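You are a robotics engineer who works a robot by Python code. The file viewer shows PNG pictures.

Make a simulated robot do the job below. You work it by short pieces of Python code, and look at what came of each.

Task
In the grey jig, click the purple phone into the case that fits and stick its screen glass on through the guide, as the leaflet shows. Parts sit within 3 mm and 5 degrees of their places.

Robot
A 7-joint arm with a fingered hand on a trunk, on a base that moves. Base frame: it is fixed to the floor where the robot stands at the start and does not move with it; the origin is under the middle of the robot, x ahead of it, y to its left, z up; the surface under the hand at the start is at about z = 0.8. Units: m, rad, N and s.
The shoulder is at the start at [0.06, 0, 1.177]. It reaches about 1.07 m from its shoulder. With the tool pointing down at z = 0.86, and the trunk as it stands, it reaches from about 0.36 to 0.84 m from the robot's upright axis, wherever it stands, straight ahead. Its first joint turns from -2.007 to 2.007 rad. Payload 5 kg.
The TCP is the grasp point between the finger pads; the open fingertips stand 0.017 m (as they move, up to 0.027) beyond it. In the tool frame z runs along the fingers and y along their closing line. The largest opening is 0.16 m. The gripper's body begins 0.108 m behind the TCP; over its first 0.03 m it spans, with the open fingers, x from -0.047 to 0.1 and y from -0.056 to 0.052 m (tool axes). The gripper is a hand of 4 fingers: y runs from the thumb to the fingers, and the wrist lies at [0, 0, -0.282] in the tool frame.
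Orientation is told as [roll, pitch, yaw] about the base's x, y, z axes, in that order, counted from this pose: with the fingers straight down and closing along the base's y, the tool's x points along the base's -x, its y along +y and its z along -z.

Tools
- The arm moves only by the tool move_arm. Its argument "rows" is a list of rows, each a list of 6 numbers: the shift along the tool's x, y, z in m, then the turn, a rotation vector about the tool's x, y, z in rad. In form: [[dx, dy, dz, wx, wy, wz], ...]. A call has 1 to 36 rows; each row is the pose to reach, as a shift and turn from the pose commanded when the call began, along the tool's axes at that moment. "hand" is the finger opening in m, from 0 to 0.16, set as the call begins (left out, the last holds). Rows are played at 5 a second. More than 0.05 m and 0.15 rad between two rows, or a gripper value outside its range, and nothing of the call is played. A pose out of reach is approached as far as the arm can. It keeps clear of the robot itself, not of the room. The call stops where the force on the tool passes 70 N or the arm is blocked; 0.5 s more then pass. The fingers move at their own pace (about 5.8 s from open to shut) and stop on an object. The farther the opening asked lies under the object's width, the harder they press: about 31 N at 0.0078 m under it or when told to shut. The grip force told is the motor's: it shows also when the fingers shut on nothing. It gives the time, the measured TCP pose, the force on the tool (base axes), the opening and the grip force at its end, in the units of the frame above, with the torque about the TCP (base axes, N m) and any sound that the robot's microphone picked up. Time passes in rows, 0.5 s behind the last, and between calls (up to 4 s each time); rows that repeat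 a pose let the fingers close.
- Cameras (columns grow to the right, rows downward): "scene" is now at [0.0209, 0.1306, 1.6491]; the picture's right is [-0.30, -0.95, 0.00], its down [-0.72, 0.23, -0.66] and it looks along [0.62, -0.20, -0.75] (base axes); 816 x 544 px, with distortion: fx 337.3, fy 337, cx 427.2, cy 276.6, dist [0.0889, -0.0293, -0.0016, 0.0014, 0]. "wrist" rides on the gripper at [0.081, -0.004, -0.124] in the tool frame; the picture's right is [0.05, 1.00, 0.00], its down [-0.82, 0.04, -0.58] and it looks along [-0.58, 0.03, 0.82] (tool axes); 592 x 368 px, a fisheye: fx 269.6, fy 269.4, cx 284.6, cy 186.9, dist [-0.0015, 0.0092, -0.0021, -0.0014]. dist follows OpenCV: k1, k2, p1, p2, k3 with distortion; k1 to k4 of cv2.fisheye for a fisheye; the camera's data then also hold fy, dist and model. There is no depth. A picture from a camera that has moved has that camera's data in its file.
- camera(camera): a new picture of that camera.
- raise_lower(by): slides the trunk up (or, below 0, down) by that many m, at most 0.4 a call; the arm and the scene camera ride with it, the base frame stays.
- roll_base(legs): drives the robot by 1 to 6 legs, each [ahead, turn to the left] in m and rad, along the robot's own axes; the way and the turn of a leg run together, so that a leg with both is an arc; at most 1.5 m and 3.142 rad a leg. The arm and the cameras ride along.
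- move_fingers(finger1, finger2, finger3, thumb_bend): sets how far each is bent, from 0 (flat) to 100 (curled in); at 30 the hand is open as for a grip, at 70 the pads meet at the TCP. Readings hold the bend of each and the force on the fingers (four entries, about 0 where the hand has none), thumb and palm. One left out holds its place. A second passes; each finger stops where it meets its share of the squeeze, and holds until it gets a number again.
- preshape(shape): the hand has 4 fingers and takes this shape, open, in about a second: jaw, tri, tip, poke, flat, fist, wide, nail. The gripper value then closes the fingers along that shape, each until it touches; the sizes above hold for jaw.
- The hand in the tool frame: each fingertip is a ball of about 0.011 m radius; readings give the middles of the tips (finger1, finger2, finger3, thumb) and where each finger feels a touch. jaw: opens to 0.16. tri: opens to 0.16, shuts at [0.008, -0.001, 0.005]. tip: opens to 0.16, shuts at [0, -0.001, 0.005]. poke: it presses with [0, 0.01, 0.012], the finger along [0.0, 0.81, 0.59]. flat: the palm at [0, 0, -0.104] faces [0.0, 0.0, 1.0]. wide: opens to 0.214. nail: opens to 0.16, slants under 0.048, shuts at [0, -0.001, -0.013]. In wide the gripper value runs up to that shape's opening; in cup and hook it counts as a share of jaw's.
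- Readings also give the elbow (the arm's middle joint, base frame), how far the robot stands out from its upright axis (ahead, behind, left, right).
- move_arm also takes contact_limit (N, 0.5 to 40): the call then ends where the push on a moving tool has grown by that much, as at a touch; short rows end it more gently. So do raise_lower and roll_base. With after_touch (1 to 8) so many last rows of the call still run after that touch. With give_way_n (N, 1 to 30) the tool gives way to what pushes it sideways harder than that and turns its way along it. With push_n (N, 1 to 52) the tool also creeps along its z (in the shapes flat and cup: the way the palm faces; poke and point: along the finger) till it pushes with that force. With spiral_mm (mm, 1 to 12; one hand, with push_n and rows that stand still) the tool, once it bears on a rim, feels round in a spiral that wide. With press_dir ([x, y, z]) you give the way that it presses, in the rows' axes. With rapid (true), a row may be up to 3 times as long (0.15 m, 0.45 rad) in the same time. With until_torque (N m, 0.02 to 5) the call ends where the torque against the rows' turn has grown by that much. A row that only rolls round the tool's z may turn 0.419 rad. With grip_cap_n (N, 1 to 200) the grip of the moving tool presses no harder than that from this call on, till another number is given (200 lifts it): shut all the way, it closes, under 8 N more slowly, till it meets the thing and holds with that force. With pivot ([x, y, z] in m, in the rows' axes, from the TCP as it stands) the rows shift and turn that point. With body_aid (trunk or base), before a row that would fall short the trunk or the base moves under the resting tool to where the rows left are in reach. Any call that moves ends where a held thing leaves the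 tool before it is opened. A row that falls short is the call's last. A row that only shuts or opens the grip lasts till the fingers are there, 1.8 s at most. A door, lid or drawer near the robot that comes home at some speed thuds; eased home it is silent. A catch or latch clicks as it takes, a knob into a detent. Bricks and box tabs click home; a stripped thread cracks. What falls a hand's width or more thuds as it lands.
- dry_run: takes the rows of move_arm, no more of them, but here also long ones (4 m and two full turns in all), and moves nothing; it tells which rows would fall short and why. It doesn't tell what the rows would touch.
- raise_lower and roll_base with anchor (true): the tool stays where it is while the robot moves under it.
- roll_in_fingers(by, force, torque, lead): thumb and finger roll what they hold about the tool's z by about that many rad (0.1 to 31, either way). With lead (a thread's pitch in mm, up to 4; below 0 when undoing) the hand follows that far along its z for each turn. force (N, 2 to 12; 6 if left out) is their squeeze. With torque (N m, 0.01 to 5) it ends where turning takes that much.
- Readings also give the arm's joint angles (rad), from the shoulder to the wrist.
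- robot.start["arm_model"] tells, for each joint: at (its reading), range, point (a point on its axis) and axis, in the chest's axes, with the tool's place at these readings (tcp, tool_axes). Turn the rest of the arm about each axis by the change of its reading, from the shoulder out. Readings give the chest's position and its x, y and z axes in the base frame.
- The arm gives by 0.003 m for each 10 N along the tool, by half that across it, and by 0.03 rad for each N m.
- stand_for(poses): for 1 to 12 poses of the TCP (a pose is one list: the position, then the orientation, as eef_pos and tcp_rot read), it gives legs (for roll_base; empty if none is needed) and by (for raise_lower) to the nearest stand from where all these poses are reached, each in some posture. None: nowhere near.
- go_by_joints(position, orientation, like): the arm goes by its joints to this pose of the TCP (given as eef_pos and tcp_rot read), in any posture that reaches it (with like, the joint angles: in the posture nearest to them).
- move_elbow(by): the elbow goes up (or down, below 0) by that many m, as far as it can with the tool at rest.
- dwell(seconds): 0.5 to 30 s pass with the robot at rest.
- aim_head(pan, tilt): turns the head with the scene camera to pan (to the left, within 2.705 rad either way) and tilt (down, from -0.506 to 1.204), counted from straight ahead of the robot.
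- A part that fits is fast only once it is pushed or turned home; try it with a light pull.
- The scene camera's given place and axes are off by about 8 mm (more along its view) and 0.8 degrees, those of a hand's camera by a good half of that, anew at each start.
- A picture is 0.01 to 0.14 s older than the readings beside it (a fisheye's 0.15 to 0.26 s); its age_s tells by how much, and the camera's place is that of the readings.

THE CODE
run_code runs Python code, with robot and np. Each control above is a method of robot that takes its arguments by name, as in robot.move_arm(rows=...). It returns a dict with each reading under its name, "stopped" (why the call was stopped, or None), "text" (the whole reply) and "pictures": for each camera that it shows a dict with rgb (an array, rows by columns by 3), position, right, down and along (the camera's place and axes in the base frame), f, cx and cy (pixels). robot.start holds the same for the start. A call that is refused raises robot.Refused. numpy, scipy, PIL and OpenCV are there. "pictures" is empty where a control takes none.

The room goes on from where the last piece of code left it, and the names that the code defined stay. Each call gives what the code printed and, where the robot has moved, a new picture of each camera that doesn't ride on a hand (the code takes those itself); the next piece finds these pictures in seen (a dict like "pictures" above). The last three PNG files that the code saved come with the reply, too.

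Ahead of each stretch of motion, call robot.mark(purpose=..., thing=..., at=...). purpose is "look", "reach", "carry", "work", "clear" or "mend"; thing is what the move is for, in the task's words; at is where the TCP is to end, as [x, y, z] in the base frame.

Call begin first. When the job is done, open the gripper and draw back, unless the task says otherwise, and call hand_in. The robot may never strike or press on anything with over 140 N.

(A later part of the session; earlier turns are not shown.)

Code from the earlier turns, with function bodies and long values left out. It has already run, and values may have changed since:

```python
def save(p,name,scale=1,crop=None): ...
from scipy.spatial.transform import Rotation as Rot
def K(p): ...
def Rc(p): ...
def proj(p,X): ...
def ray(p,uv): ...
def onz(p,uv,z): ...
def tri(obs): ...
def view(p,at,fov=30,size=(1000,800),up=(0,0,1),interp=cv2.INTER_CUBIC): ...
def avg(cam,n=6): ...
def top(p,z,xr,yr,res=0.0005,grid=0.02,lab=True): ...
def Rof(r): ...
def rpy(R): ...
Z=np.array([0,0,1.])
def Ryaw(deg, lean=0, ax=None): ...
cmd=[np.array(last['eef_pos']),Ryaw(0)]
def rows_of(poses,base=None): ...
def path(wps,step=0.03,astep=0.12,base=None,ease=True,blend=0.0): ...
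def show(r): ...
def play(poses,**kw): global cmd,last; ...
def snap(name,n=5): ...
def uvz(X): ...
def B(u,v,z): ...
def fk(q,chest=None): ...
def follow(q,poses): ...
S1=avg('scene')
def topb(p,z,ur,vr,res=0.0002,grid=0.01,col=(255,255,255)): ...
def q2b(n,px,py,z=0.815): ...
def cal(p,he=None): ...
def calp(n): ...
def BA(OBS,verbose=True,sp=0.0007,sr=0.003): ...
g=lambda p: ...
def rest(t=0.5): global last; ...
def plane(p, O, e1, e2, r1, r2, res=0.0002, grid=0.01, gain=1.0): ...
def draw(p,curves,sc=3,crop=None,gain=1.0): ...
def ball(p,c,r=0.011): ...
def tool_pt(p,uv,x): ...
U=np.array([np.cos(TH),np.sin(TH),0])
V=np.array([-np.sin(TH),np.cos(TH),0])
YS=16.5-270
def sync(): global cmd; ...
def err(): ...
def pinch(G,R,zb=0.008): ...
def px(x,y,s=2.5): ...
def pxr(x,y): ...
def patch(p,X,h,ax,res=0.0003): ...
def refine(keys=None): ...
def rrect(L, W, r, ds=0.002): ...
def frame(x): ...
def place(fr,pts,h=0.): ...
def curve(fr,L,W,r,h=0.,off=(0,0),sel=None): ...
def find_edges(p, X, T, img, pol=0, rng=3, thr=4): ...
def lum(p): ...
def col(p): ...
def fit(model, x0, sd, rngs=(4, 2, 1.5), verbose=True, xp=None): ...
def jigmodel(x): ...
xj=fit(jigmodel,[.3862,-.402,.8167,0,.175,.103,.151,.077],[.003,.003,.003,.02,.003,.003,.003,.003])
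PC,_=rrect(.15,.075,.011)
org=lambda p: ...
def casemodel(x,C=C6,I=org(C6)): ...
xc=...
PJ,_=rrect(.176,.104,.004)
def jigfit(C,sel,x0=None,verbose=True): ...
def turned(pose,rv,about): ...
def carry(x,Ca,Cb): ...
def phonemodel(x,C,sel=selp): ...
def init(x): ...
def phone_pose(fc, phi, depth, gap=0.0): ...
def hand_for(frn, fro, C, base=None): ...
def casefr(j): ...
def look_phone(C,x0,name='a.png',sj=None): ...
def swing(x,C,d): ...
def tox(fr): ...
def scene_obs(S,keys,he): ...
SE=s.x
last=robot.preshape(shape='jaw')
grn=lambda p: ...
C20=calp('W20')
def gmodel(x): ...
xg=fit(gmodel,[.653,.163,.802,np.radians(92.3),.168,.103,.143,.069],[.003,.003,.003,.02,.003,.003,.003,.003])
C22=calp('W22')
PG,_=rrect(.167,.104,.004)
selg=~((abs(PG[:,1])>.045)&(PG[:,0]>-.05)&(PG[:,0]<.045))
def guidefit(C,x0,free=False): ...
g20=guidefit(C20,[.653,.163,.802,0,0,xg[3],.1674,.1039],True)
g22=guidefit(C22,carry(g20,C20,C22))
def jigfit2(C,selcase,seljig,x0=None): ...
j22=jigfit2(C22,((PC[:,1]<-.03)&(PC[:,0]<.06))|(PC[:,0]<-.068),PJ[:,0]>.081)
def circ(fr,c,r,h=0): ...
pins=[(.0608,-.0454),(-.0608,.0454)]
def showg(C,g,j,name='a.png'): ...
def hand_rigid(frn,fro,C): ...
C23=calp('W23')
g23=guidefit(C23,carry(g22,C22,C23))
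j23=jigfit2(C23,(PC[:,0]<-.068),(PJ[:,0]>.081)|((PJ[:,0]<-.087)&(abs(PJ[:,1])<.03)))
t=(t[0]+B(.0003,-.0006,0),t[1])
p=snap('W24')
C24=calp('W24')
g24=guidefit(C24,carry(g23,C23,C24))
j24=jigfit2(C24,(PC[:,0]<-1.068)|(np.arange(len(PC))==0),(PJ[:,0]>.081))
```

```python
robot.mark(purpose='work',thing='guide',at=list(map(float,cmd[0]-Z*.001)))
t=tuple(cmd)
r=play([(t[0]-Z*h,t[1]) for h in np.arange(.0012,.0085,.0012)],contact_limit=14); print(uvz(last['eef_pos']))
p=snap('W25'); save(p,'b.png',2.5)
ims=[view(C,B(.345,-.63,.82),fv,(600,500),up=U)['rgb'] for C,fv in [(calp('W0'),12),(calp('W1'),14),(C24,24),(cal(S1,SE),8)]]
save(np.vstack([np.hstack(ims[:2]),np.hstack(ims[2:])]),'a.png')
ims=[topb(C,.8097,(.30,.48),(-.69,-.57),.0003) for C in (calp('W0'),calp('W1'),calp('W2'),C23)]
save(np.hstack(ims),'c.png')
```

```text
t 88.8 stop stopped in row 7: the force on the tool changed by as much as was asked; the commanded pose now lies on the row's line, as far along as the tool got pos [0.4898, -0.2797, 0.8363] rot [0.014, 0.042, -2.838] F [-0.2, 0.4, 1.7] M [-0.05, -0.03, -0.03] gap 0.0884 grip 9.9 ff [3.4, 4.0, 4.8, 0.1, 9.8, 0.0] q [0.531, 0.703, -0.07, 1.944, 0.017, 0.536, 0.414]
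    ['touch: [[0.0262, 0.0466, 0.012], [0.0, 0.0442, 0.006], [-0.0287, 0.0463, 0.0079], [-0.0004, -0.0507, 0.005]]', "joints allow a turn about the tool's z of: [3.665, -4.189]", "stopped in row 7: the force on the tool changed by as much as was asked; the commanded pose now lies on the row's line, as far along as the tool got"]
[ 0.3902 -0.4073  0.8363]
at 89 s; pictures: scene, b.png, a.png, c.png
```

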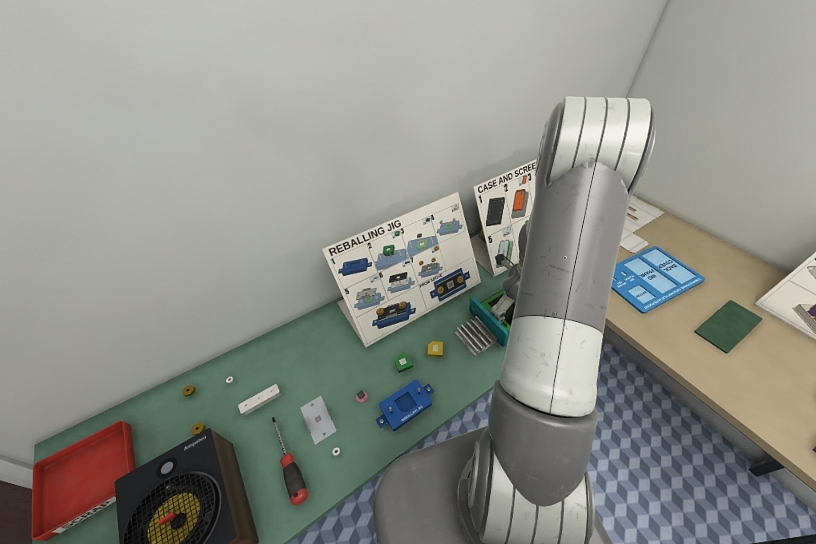

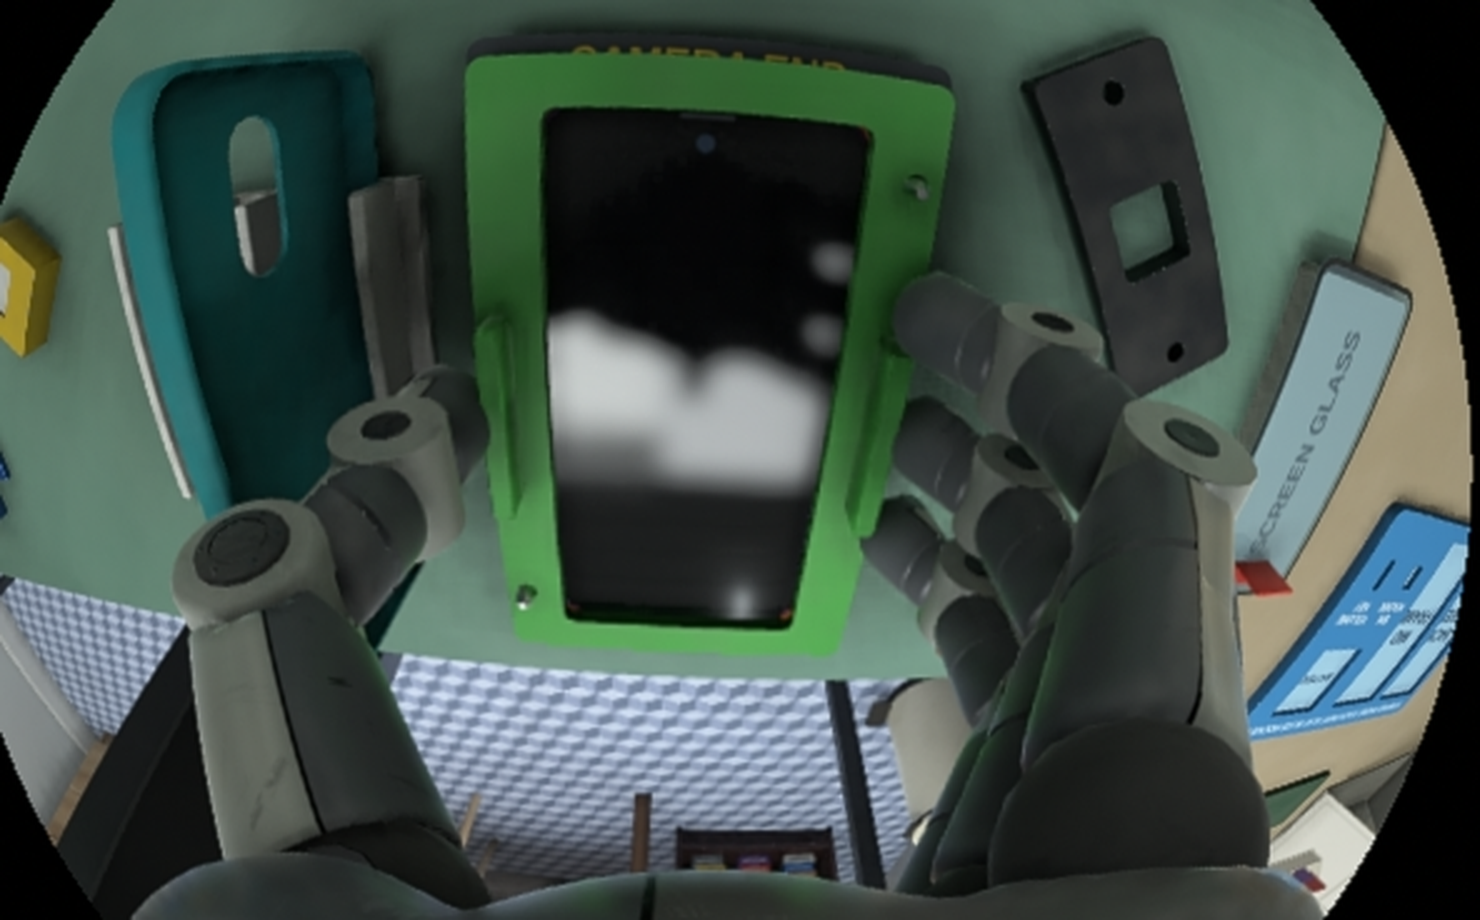

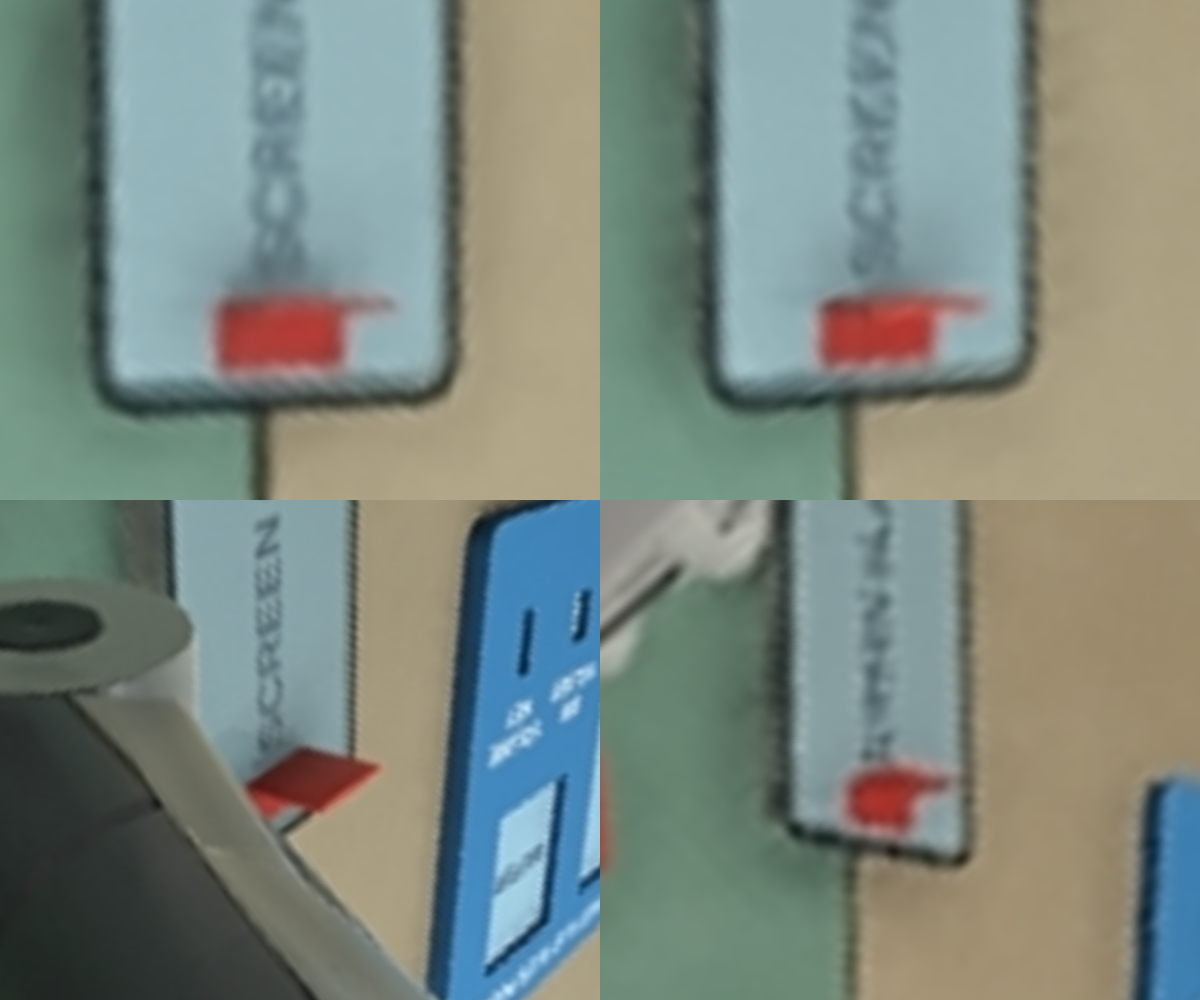

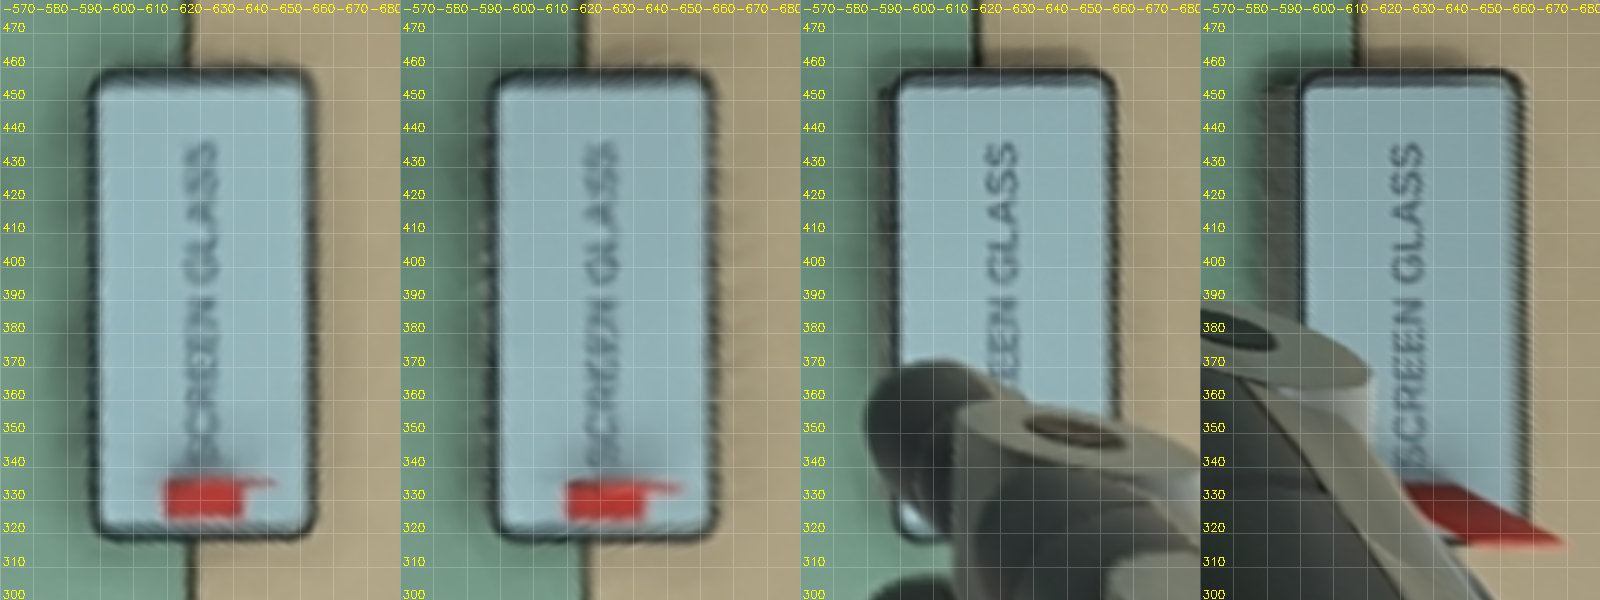

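```python
sync(); t=tuple(cmd)
robot.mark(purpose='clear',thing='guide',at=list(map(float,B(0.38,-0.45,0.915))))
r=play([(t[0]+Z*.0003-V*.0005,t[1])],hand=0.108); print(last['fingertips'])
assert max(r['finger forces'])<1
r=play(path([(t[0]+Z*.035-V*.002,t[1]),(B(0.38,-0.45,0.915),Ryaw(-178))],step=.025,blend=.8))
last=robot.preshape(shape='tip'); show(last); sync()
p=snap('W26'); save(p,'b.png',2.5)
robot.mark(purpose='reach',thing='screen glass',at=list(map(float,B(0.335,-0.631,0.831))))
Rt=Rot.from_rotvec(V*np.radians(3)).as_matrix()@Ryaw(YS-0.3)
r=play(path([(B(0.345,-0.61,0.90),Ryaw(-240)),(B(0.335,-0.631,0.866),Rt)],step=.018,astep=.11,blend=1.5),hand=0.02); rest(); err(); print(last['fingertips'])
p=snap('W27'); save(p,'a.png',2.5)
```

```text
t 90.1 stop None pos [0.4887, -0.2793, 0.8375] rot [0.003, 0.037, -2.84] F [-0.2, 0.7, -0.1] M [0.0, 0.03, 0.01] gap 0.1078 grip 0.0 ff [0.1, 0.0, 0.1, 0.1, 0.0, 0.0] q [0.538, 0.709, -0.065, 1.937, 0.016, 0.552, 0.403]
    ["joints allow a turn about the tool's z of: [3.665, -4.189]"]
[[0.0299, 0.0651, 0.0059], [-0.0002, 0.0651, 0.0063], [-0.0298, 0.0636, 0.0054], [0.0002, -0.0665, 0.004]]
t 91.8 stop None pos [0.4924, -0.324, 0.9161] rot [-0.006, -0.003, -3.11] F [-1.0, 0.1, 0.8] M [-0.04, 0.0, -0.01] gap 0.1081 grip 0.1 ff [0.0, 0.0, 0.0, 0.0, 0.1, 0.0] q [0.489, 0.623, -0.197, 1.819, -0.044, 0.843, 0.536]
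    ["joints allow a turn about the tool's z of: [4.014, -4.189]"]
t 92.7 stop None pos [0.4912, -0.3253, 0.9152] rot [-0.008, -0.005, -3.108] F [-0.1, 0.1, 0.2] M [-0.01, 0.05, 0.01] gap 0.1587 grip 0.2 ff [0.1, 0.0, 0.0, 0.0, 0.0, 0.1] q [0.49, 0.625, -0.195, 1.817, -0.044, 0.845, 0.534]
t 96.2 stop None pos [0.5001, -0.508, 0.8663] rot [0.055, -0.002, 1.85] F [-0.1, -0.3, 0.0] M [-0.03, -0.06, 0.0] gap 0.0201 grip 0.0 ff [0.1, 0.1, 0.0, 0.0, 0.0, 0.0] q [0.531, 1.054, -0.534, 1.253, 0.182, 1.162, 1.429]
    ["joints allow a turn about the tool's z of: [2.269, -5.061]"]
t 96.7 stop None pos [0.5002, -0.5081, 0.8663] rot [0.053, -0.001, 1.85] F [-0.6, 0.1, -0.7] M [-0.03, 0.01, 0.02] gap 0.0201 grip 0.0 ff [0.0, 0.0, 0.0, 0.0, 0.1, 0.0] q [0.531, 1.054, -0.534, 1.253, 0.183, 1.161, 1.428]
    ['mean force: [0.17, -0.16, -0.09]']
meas-cmd uvz mm [0.2934 1.7592 0.3   ] rot deg [ 0.0733  0.0362 -0.2032]
[[0.03, 0.1242, -0.0146], [0.0006, 0.0195, 0.0056], [-0.0296, 0.1251, -0.0154], [-0.0001, -0.0227, 0.0047]]
at 97 s; pictures: scene, b.png, a.png
```

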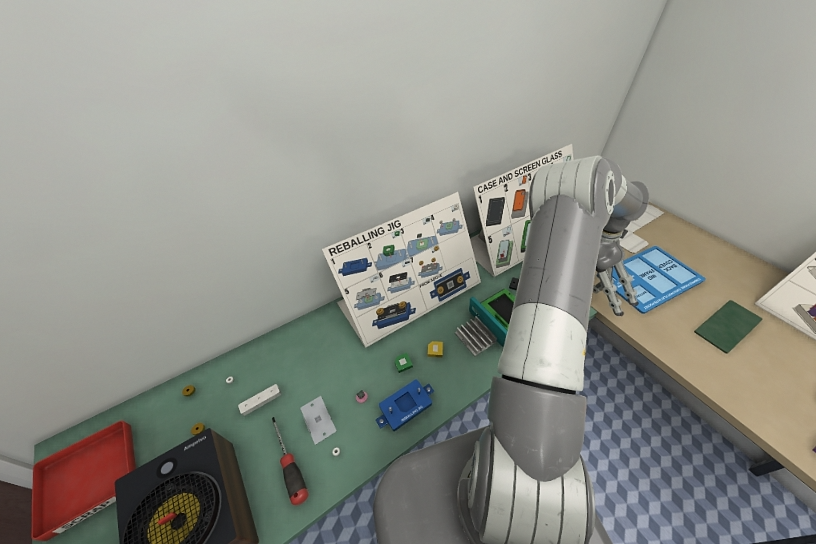

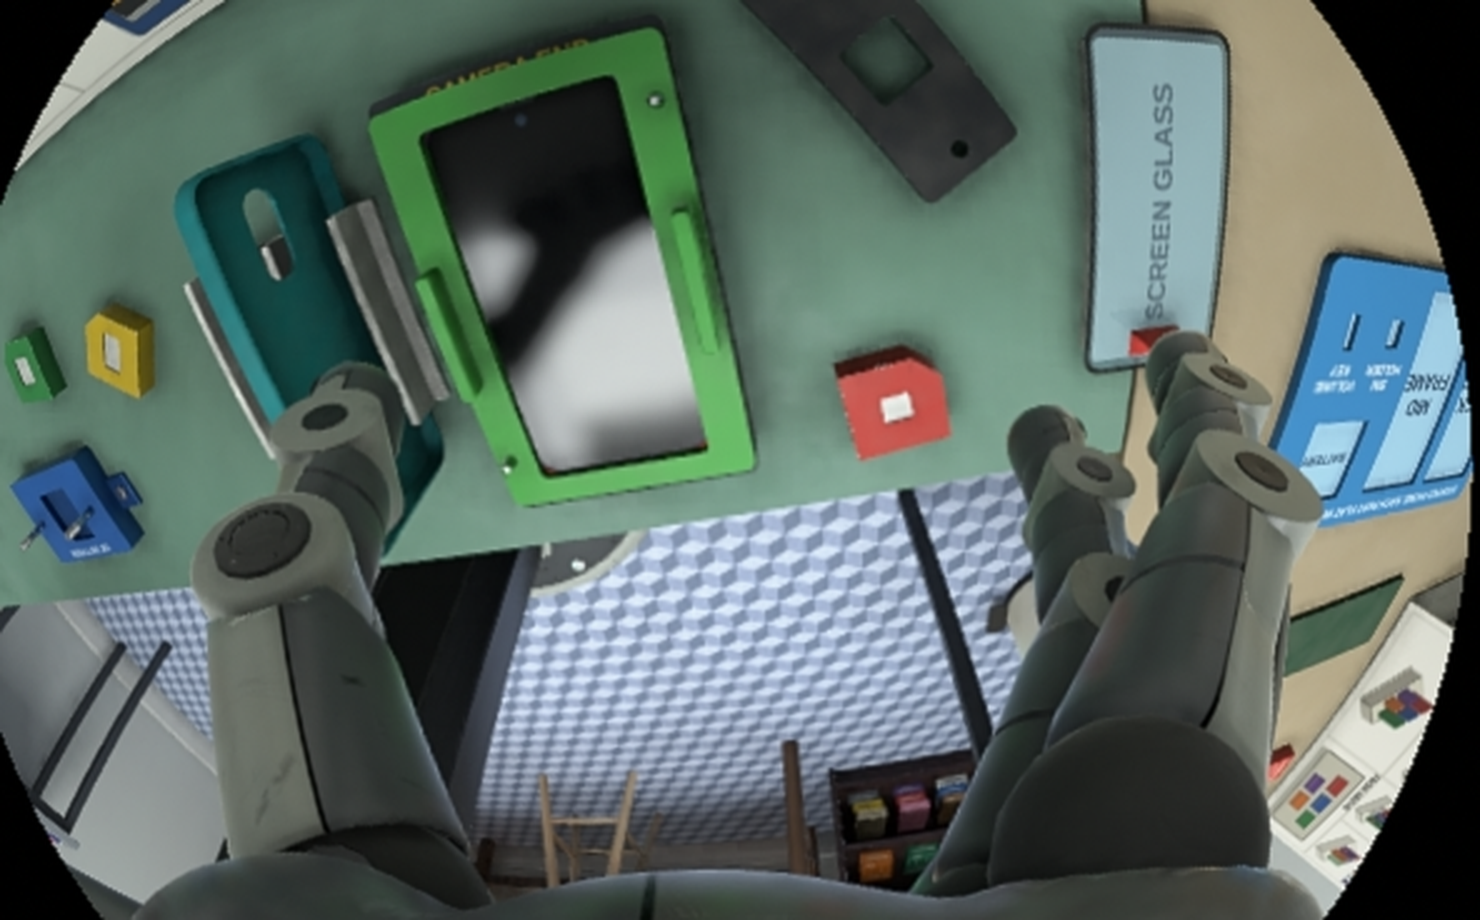

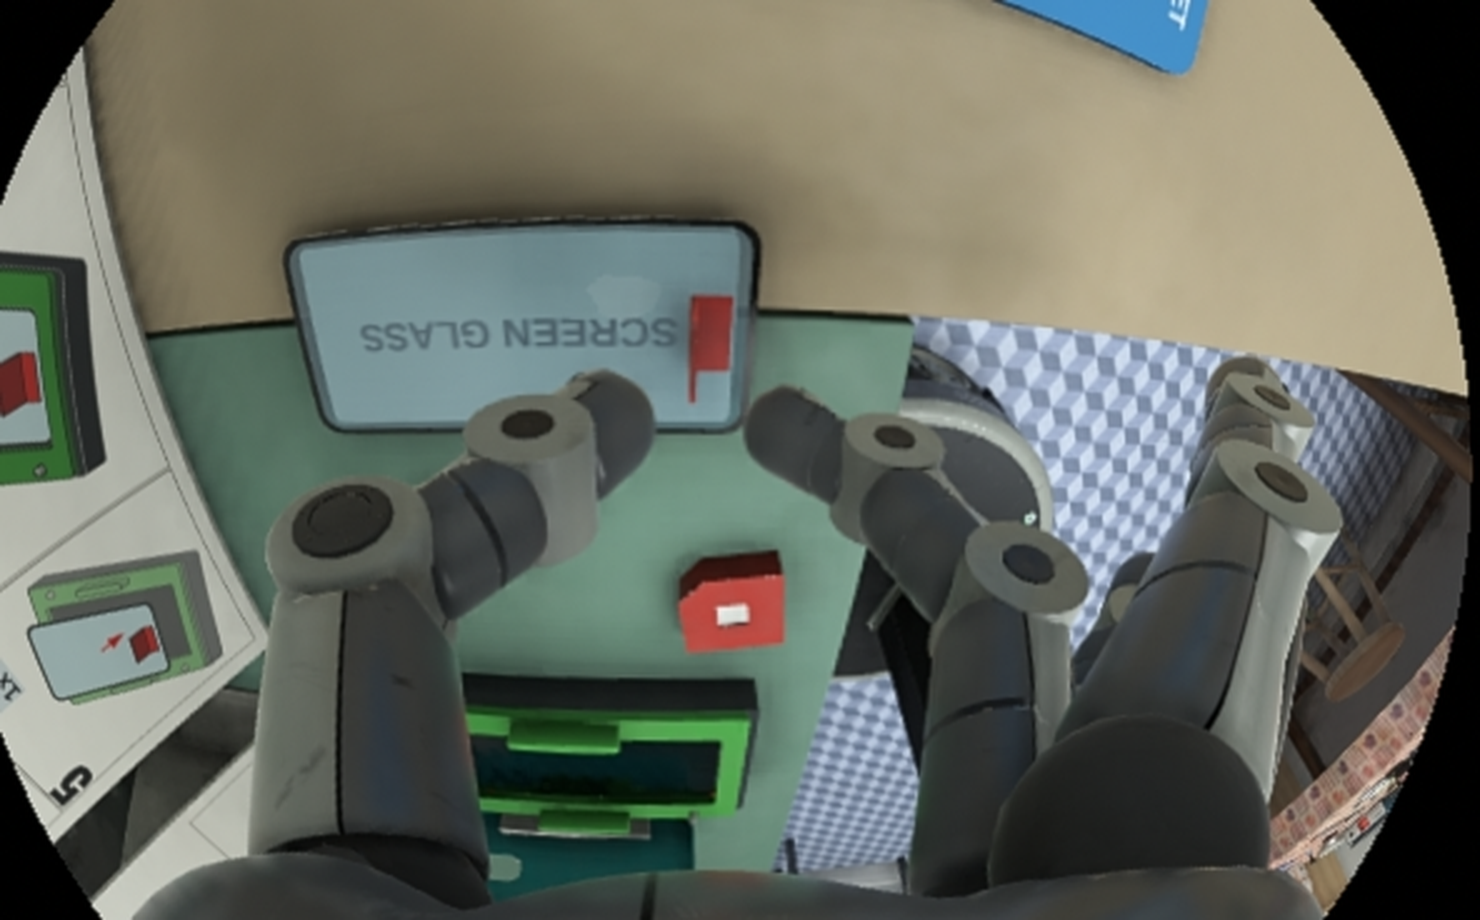

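```python
C27=calp('W27'); C26=calp('W26'); print(uvz(C27['position']))
save(plane(C27,0.8097*Z,U,V,(0.305,0.47),(-0.675,-0.585),0.0001),'a.png')
for n,o in [('tab top +v',[(C27,px(692,402)),(view(C24,B(.345,-.63,.82),24,(600,500),up=U),(301,247))]),('foot -v near',[(C27,px(733,296)),(calp('W1'),proj(calp('W1'),B(.324,-.6435,.8097))[0])])]:
    X,e=tri(o); print(n,uvz(X),e)
PS,_=rrect(.142,.067,.008)
xs=fit(lambda x:[(C,*curve(frame([x[0],x[1],x[2],0,0,x[3]]),x[4],x[5],x[6],sel=s_),lum(C),1) for C,s_ in [(C27,(PS[:,1]>-.03)),(calp('W2'),PS[:,1]<.03),(C23,(PS[:,1]<.03)&(PS[:,0]>-.04)),(calp('W1'),PS[:,1]<.03)]],[.3885,-.6305,.8097,0,.142,.067,.008],[.002,.002,.002,.02,.003,.003,.003]); print(xs*1000)
```

```text
[ 0.3414 -0.7099  0.9899]
tab top +v [ 0.3414 -0.6209  0.8263] [array([-11.1,  -5.2]), array([ 0.7, 41.7])]
foot -v near [ 0.3233 -0.643   0.8106] [array([-1.1, -0.1]), array([-0.4, -0.2])]
n 301 med 0.101 inl 0.95
[ 388.5468 -630.4665  812.2464    8.1769  142.395    66.9471    9.1248]
at 97 s; pictures: a.png
```

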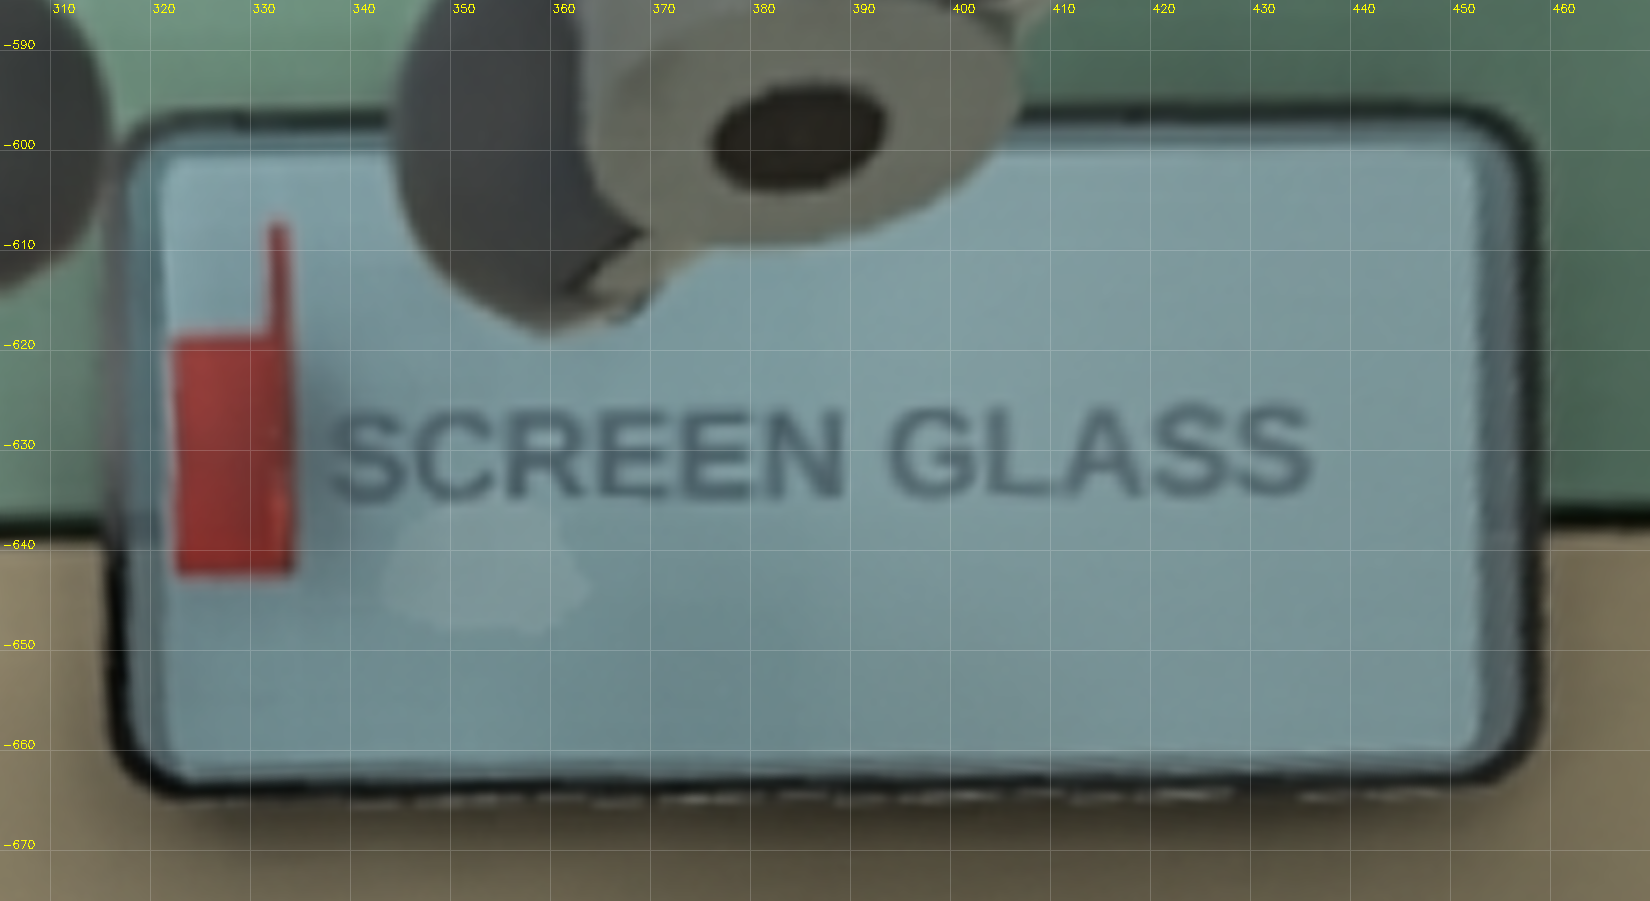

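```python
sync()
Rt=Rot.from_rotvec(V*np.radians(3.5)).as_matrix()@Ryaw(YS+0.45)
r=play(path([(B(0.3332,-0.6312,0.8315),Rt)],step=.009),contact_limit=3); err()
if not r['stopped']:
    r=play([tuple(cmd)]*2,hand=0.0,grip_cap_n=18); err(); print(last['fingertips']); rest()
p=snap('W28'); save(p,'a.png',2.5)
C28=calp('W28')
sels=(PS[:,1]<-.0)|((PS[:,0]>.06)&(PS[:,1]<.02))
def glassfit(C,x0,sel=None,img=None,pol=1,rngs=(5,3,1.5)):
    I=lum(C) if img is None else img
    x=fit(lambda x:[(C,*curve(frame(x),x[6],x[7],x[8],sel=sels if sel is None else sel),I,pol)],x0,[.003,.003,.003,.05,.05,.05,.00002,.00002,.00002],rngs); print('glass',x[:3]*1000,np.degrees(x[3:6])); return x
s28=glassfit(C28,np.r_[xs[:3],0,0,xs[3:]])
save(draw(C28,[(curve(frame(s28),*s28[6:])[0],(0,255,255))],6,(80,80,340,230),1.2),'b.png')
```

```text
t 98.5 stop None pos [0.4994, -0.5108, 0.8331] rot [0.059, 0.004, 1.868] F [-0.5, -0.3, 1.3] M [0.04, -0.03, 0.0] gap 0.0201 grip 0.1 ff [0.1, 0.0, 0.0, 0.1, 1.6, 0.0] q [0.543, 1.11, -0.52, 1.234, 0.208, 1.112, 1.426]
    ['touch: [-, -, -, [-0.005, -0.0265, 0.0183]]', "joints allow a turn about the tool's z of: [2.094, -5.061]"]
meas-cmd uvz mm [ 0.5595 -0.4024  1.6   ] rot deg [-0.2556 -0.1216  0.0796]
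t 100.2 stop None pos [0.4977, -0.5109, 0.833] rot [0.059, 0.004, 1.868] F [0.6, -0.4, -0.7] M [0.02, -0.03, 0.02] gap 0.0 grip 18.2 ff [0.1, 15.1, 0.0, 0.1, 16.0, 0.0] q [0.543, 1.11, -0.52, 1.234, 0.209, 1.11, 1.426]
    ['mean force: [0.76, 0.24, 1.06]', 'touch: [-, [0.0007, 0.0, 0.005], -, [0.0003, -0.0028, 0.0044]]', "joints allow a turn about the tool's z of: [2.094, -5.061]"]
meas-cmd uvz mm [-1.0989 -0.0154  1.5   ] rot deg [-0.2556 -0.1216  0.0796]
[[0.0298, 0.1149, -0.0072], [-0.0004, 0.0065, 0.0051], [-0.03, 0.1158, -0.0072], [-0.0002, -0.0108, 0.0033]]
t 100.7 stop None pos [0.4981, -0.5108, 0.8332] rot [0.059, 0.004, 1.868] F [-0.1, -0.7, 0.6] M [0.04, 0.0, 0.02] gap 0.0 grip 17.8 ff [0.0, 15.4, 0.0, 0.0, 16.2, 0.1] q [0.543, 1.11, -0.52, 1.234, 0.208, 1.11, 1.428]
    ['mean force: [0.27, -0.1, 0.04]', 'touch: [-, [-0.0007, 0.0004, 0.0052], -, [-0.0008, -0.002, 0.0056]]']
n 92 med 0.154 inl 0.89
glass [ 386.7474 -630.2448  811.6954] [-0.26   -0.3712  0.3877]
at 101 s; pictures: scene, a.png, b.png
```

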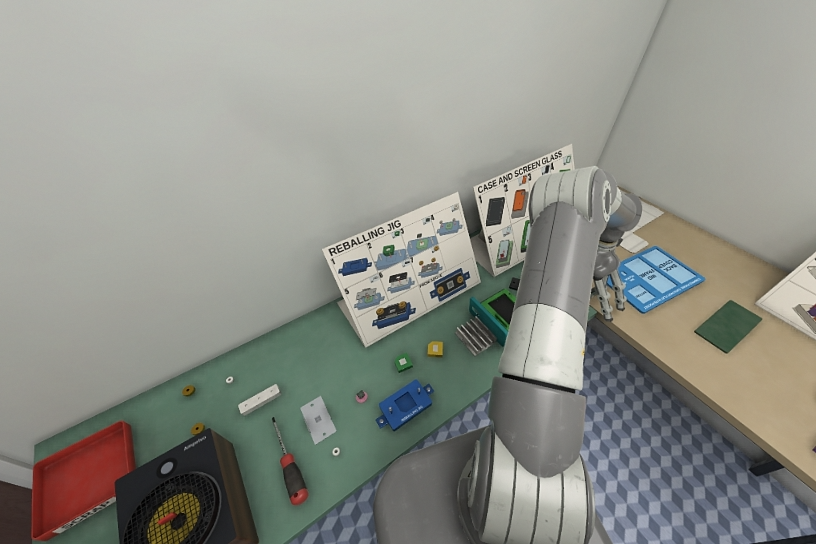

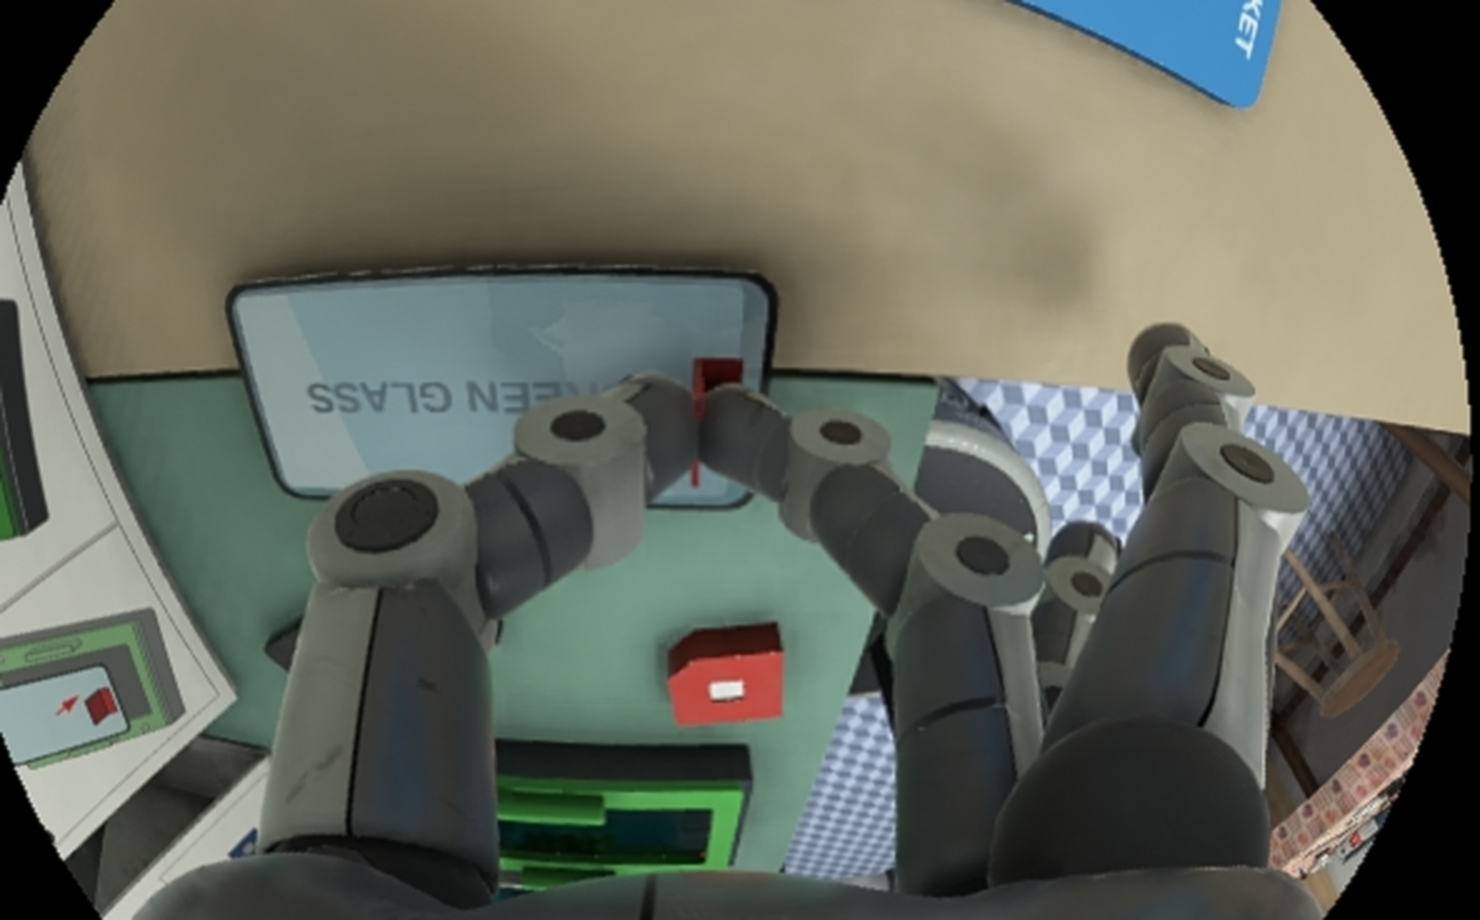

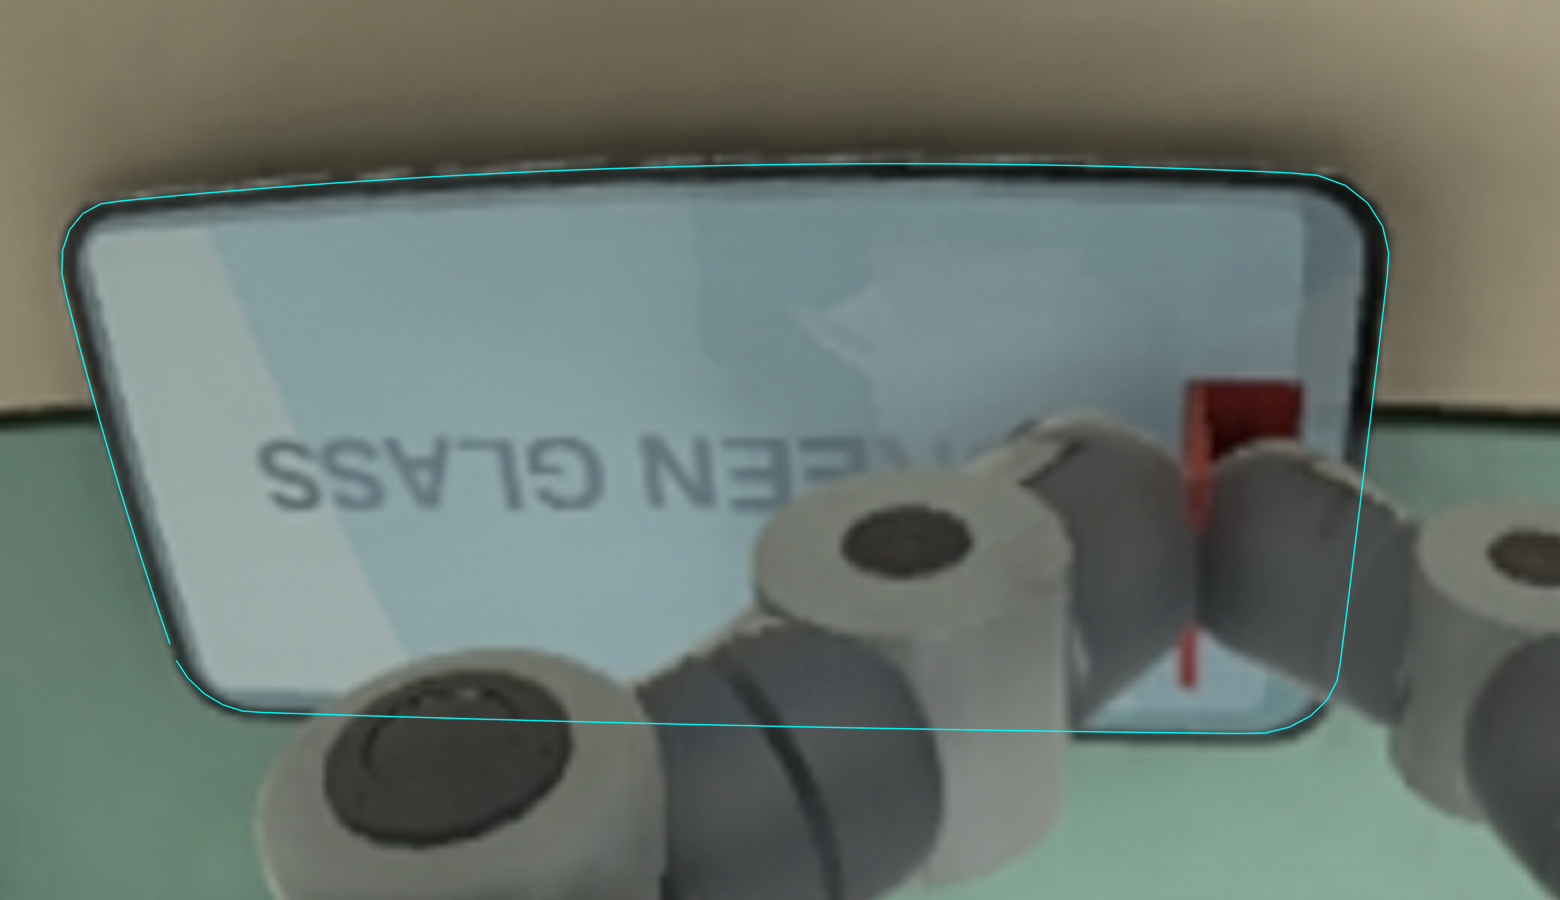

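```python
selv=(PS[:,1]<-.004)|((PS[:,0]>.054))|((PS[:,1]>.028)&(PS[:,0]<-.041))
def gl2(x,C,s_in,s_out):
    o=[(C,*curve(frame(x),x[9],x[10],x[11],sel=s_in),lum(C),-1)]
    if s_out is not None: o.append((C,*curve(frame(x),x[6],x[7],x[8],sel=s_out),lum(C),1))
    return o
s28=fit(lambda x:gl2(x,C28,selv,selv),np.r_[s28,.138,.063,.007],[.003,.003,.003,.05,.05,.05,.00002,.002,.002,.002,.002,.002],(2,1.5)); print(s28[:3]*1000,np.degrees(s28[3:6]),s28[6:]*1000)
robot.mark(purpose='carry',thing='screen glass',at=list(map(float,B(0.3325,-0.404,0.838))))
P=path([(cmd[0]+Z*.052,Rt),(B(0.3328,-0.4043,0.884),Rt),(B(0.3328,-0.4043,0.862),Rt)],step=.018,blend=1.2)
r=play(P); rest(); err(); print(last['fingertips'])
p=snap('W29'); save(p,'a.png',2.5); C29=calp('W29')
```

```text
n 230 med 0.104 inl 0.99
[ 386.9221 -629.9606  812.1806] [0.1421 0.2289 0.5777] [142.395   67.6989   8.0139 137.7337  64.4119   7.5609]
t 104.9 stop None pos [0.4346, -0.2938, 0.8615] rot [0.066, -0.002, 1.868] F [0.5, -0.5, -0.3] M [-0.03, -0.02, 0.0] gap 0.0 grip 17.8 ff [0.0, 15.2, 0.0, 0.1, 15.6, 0.0] q [0.178, 0.71, -0.543, 2.002, 0.339, 0.712, 1.6]
    ['touch: [-, [0.0003, -0.0005, 0.0044], -, [0.0001, -0.0023, 0.0041]]', "joints allow a turn about the tool's z of: [2.618, -5.76]"]
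t 105.5 stop None pos [0.4346, -0.2938, 0.8617] rot [0.064, 0.0, 1.866] F [-0.3, 0.0, -0.2] M [-0.01, -0.06, 0.01] gap 0.0 grip 18.2 ff [0.0, 15.3, 0.0, 0.0, 15.8, 0.0] q [0.178, 0.709, -0.543, 2.002, 0.339, 0.71, 1.6]
    ['mean force: [0.26, 0.04, -0.35]', 'touch: [-, [0.0001, 0.0003, 0.0043], -, [0.0003, -0.002, 0.004]]']
meas-cmd uvz mm [ 0.4593 -0.8343 -0.3   ] rot deg [-0.0287  0.1668 -0.0352]
[[0.0304, 0.0951, 0.0049], [-0.0004, 0.0065, 0.0051], [-0.03, 0.0953, 0.0048], [-0.0002, -0.0108, 0.0033]]
at 105 s; pictures: scene, a.png
```

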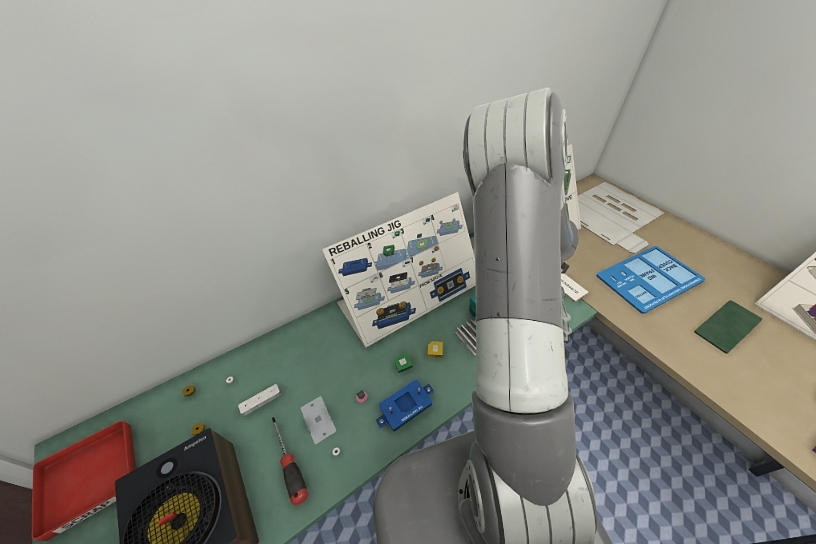

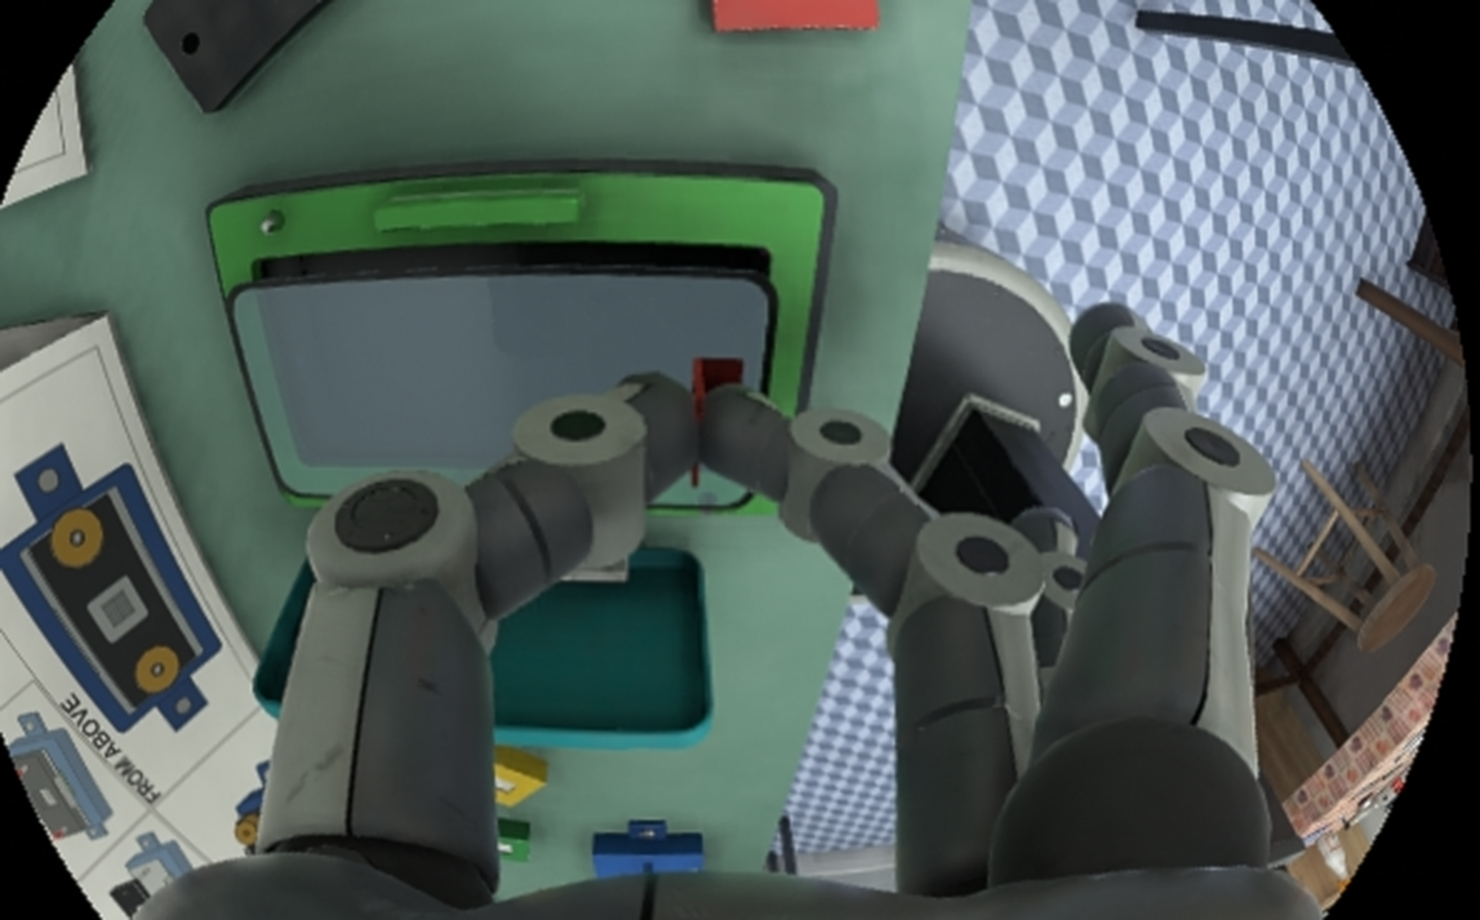

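```python
PW,_=rrect(.1445,.069,.003)
sg_out=((PG[:,1]<-.0)&~((PG[:,0]>.08)&(PG[:,1]>-.028)))|((PG[:,1]>.05)&(PG[:,0]<-.06))
sg_in=(PW[:,1]<-.029)
def look_glass(C,x0,s_in=sg_in,name='a.png'):
    g=fit(lambda x:[(C,*curve(frame([*x[:3],0,0,x[3]]),.1674,.1028,.004,sel=sg_out),grn(C),-1),(C,*curve(frame([*x[:3],0,0,x[3]]),xg[6],xg[7],.003,sel=s_in),grn(C),1)],[.3865,-.4033,.822,xj[3]],[.002,.002,.002,.01],(4,2,1.5)); print('guide',g[:3]*1000,np.degrees(g[3]))
    s=fit(lambda x:gl2(x,C,selv,None),x0,[.003,.003,.003,.05,.05,.05]+[.00001]*6,(3,2,1.5)); print('glass-guide',(s[:3]-g[:3])*1000,np.degrees([s[3],s[4],s[5]-g[3]]))
    fg=frame([*g[:3],0,0,g[3]])
    save(draw(C,[(curve(frame(s),*s[9:])[0],(0,255,255)),(curve(fg,.1674,.1028,.004)[0],(255,255,0)),(curve(fg,xg[6],xg[7],.003)[0],(255,255,0))],6,(60,55,350,235),1.3),name)
    return g,s
g29,s29=look_glass(C29,carry(s28,C28,C29))
print(np.degrees(carry(s28,C28,C29)[3:6]))
```

```text
n 147 med 0.293 inl 0.7
guide [ 386.4918 -402.4358  821.5734] 0.38443505835616953
n 115 med 0.1 inl 1.0
glass-guide [-0.379   0.2858 18.8524] [0.3332 0.7617 0.2017]
[0.4023 0.6278 0.6153]
at 105 s; pictures: a.png
```

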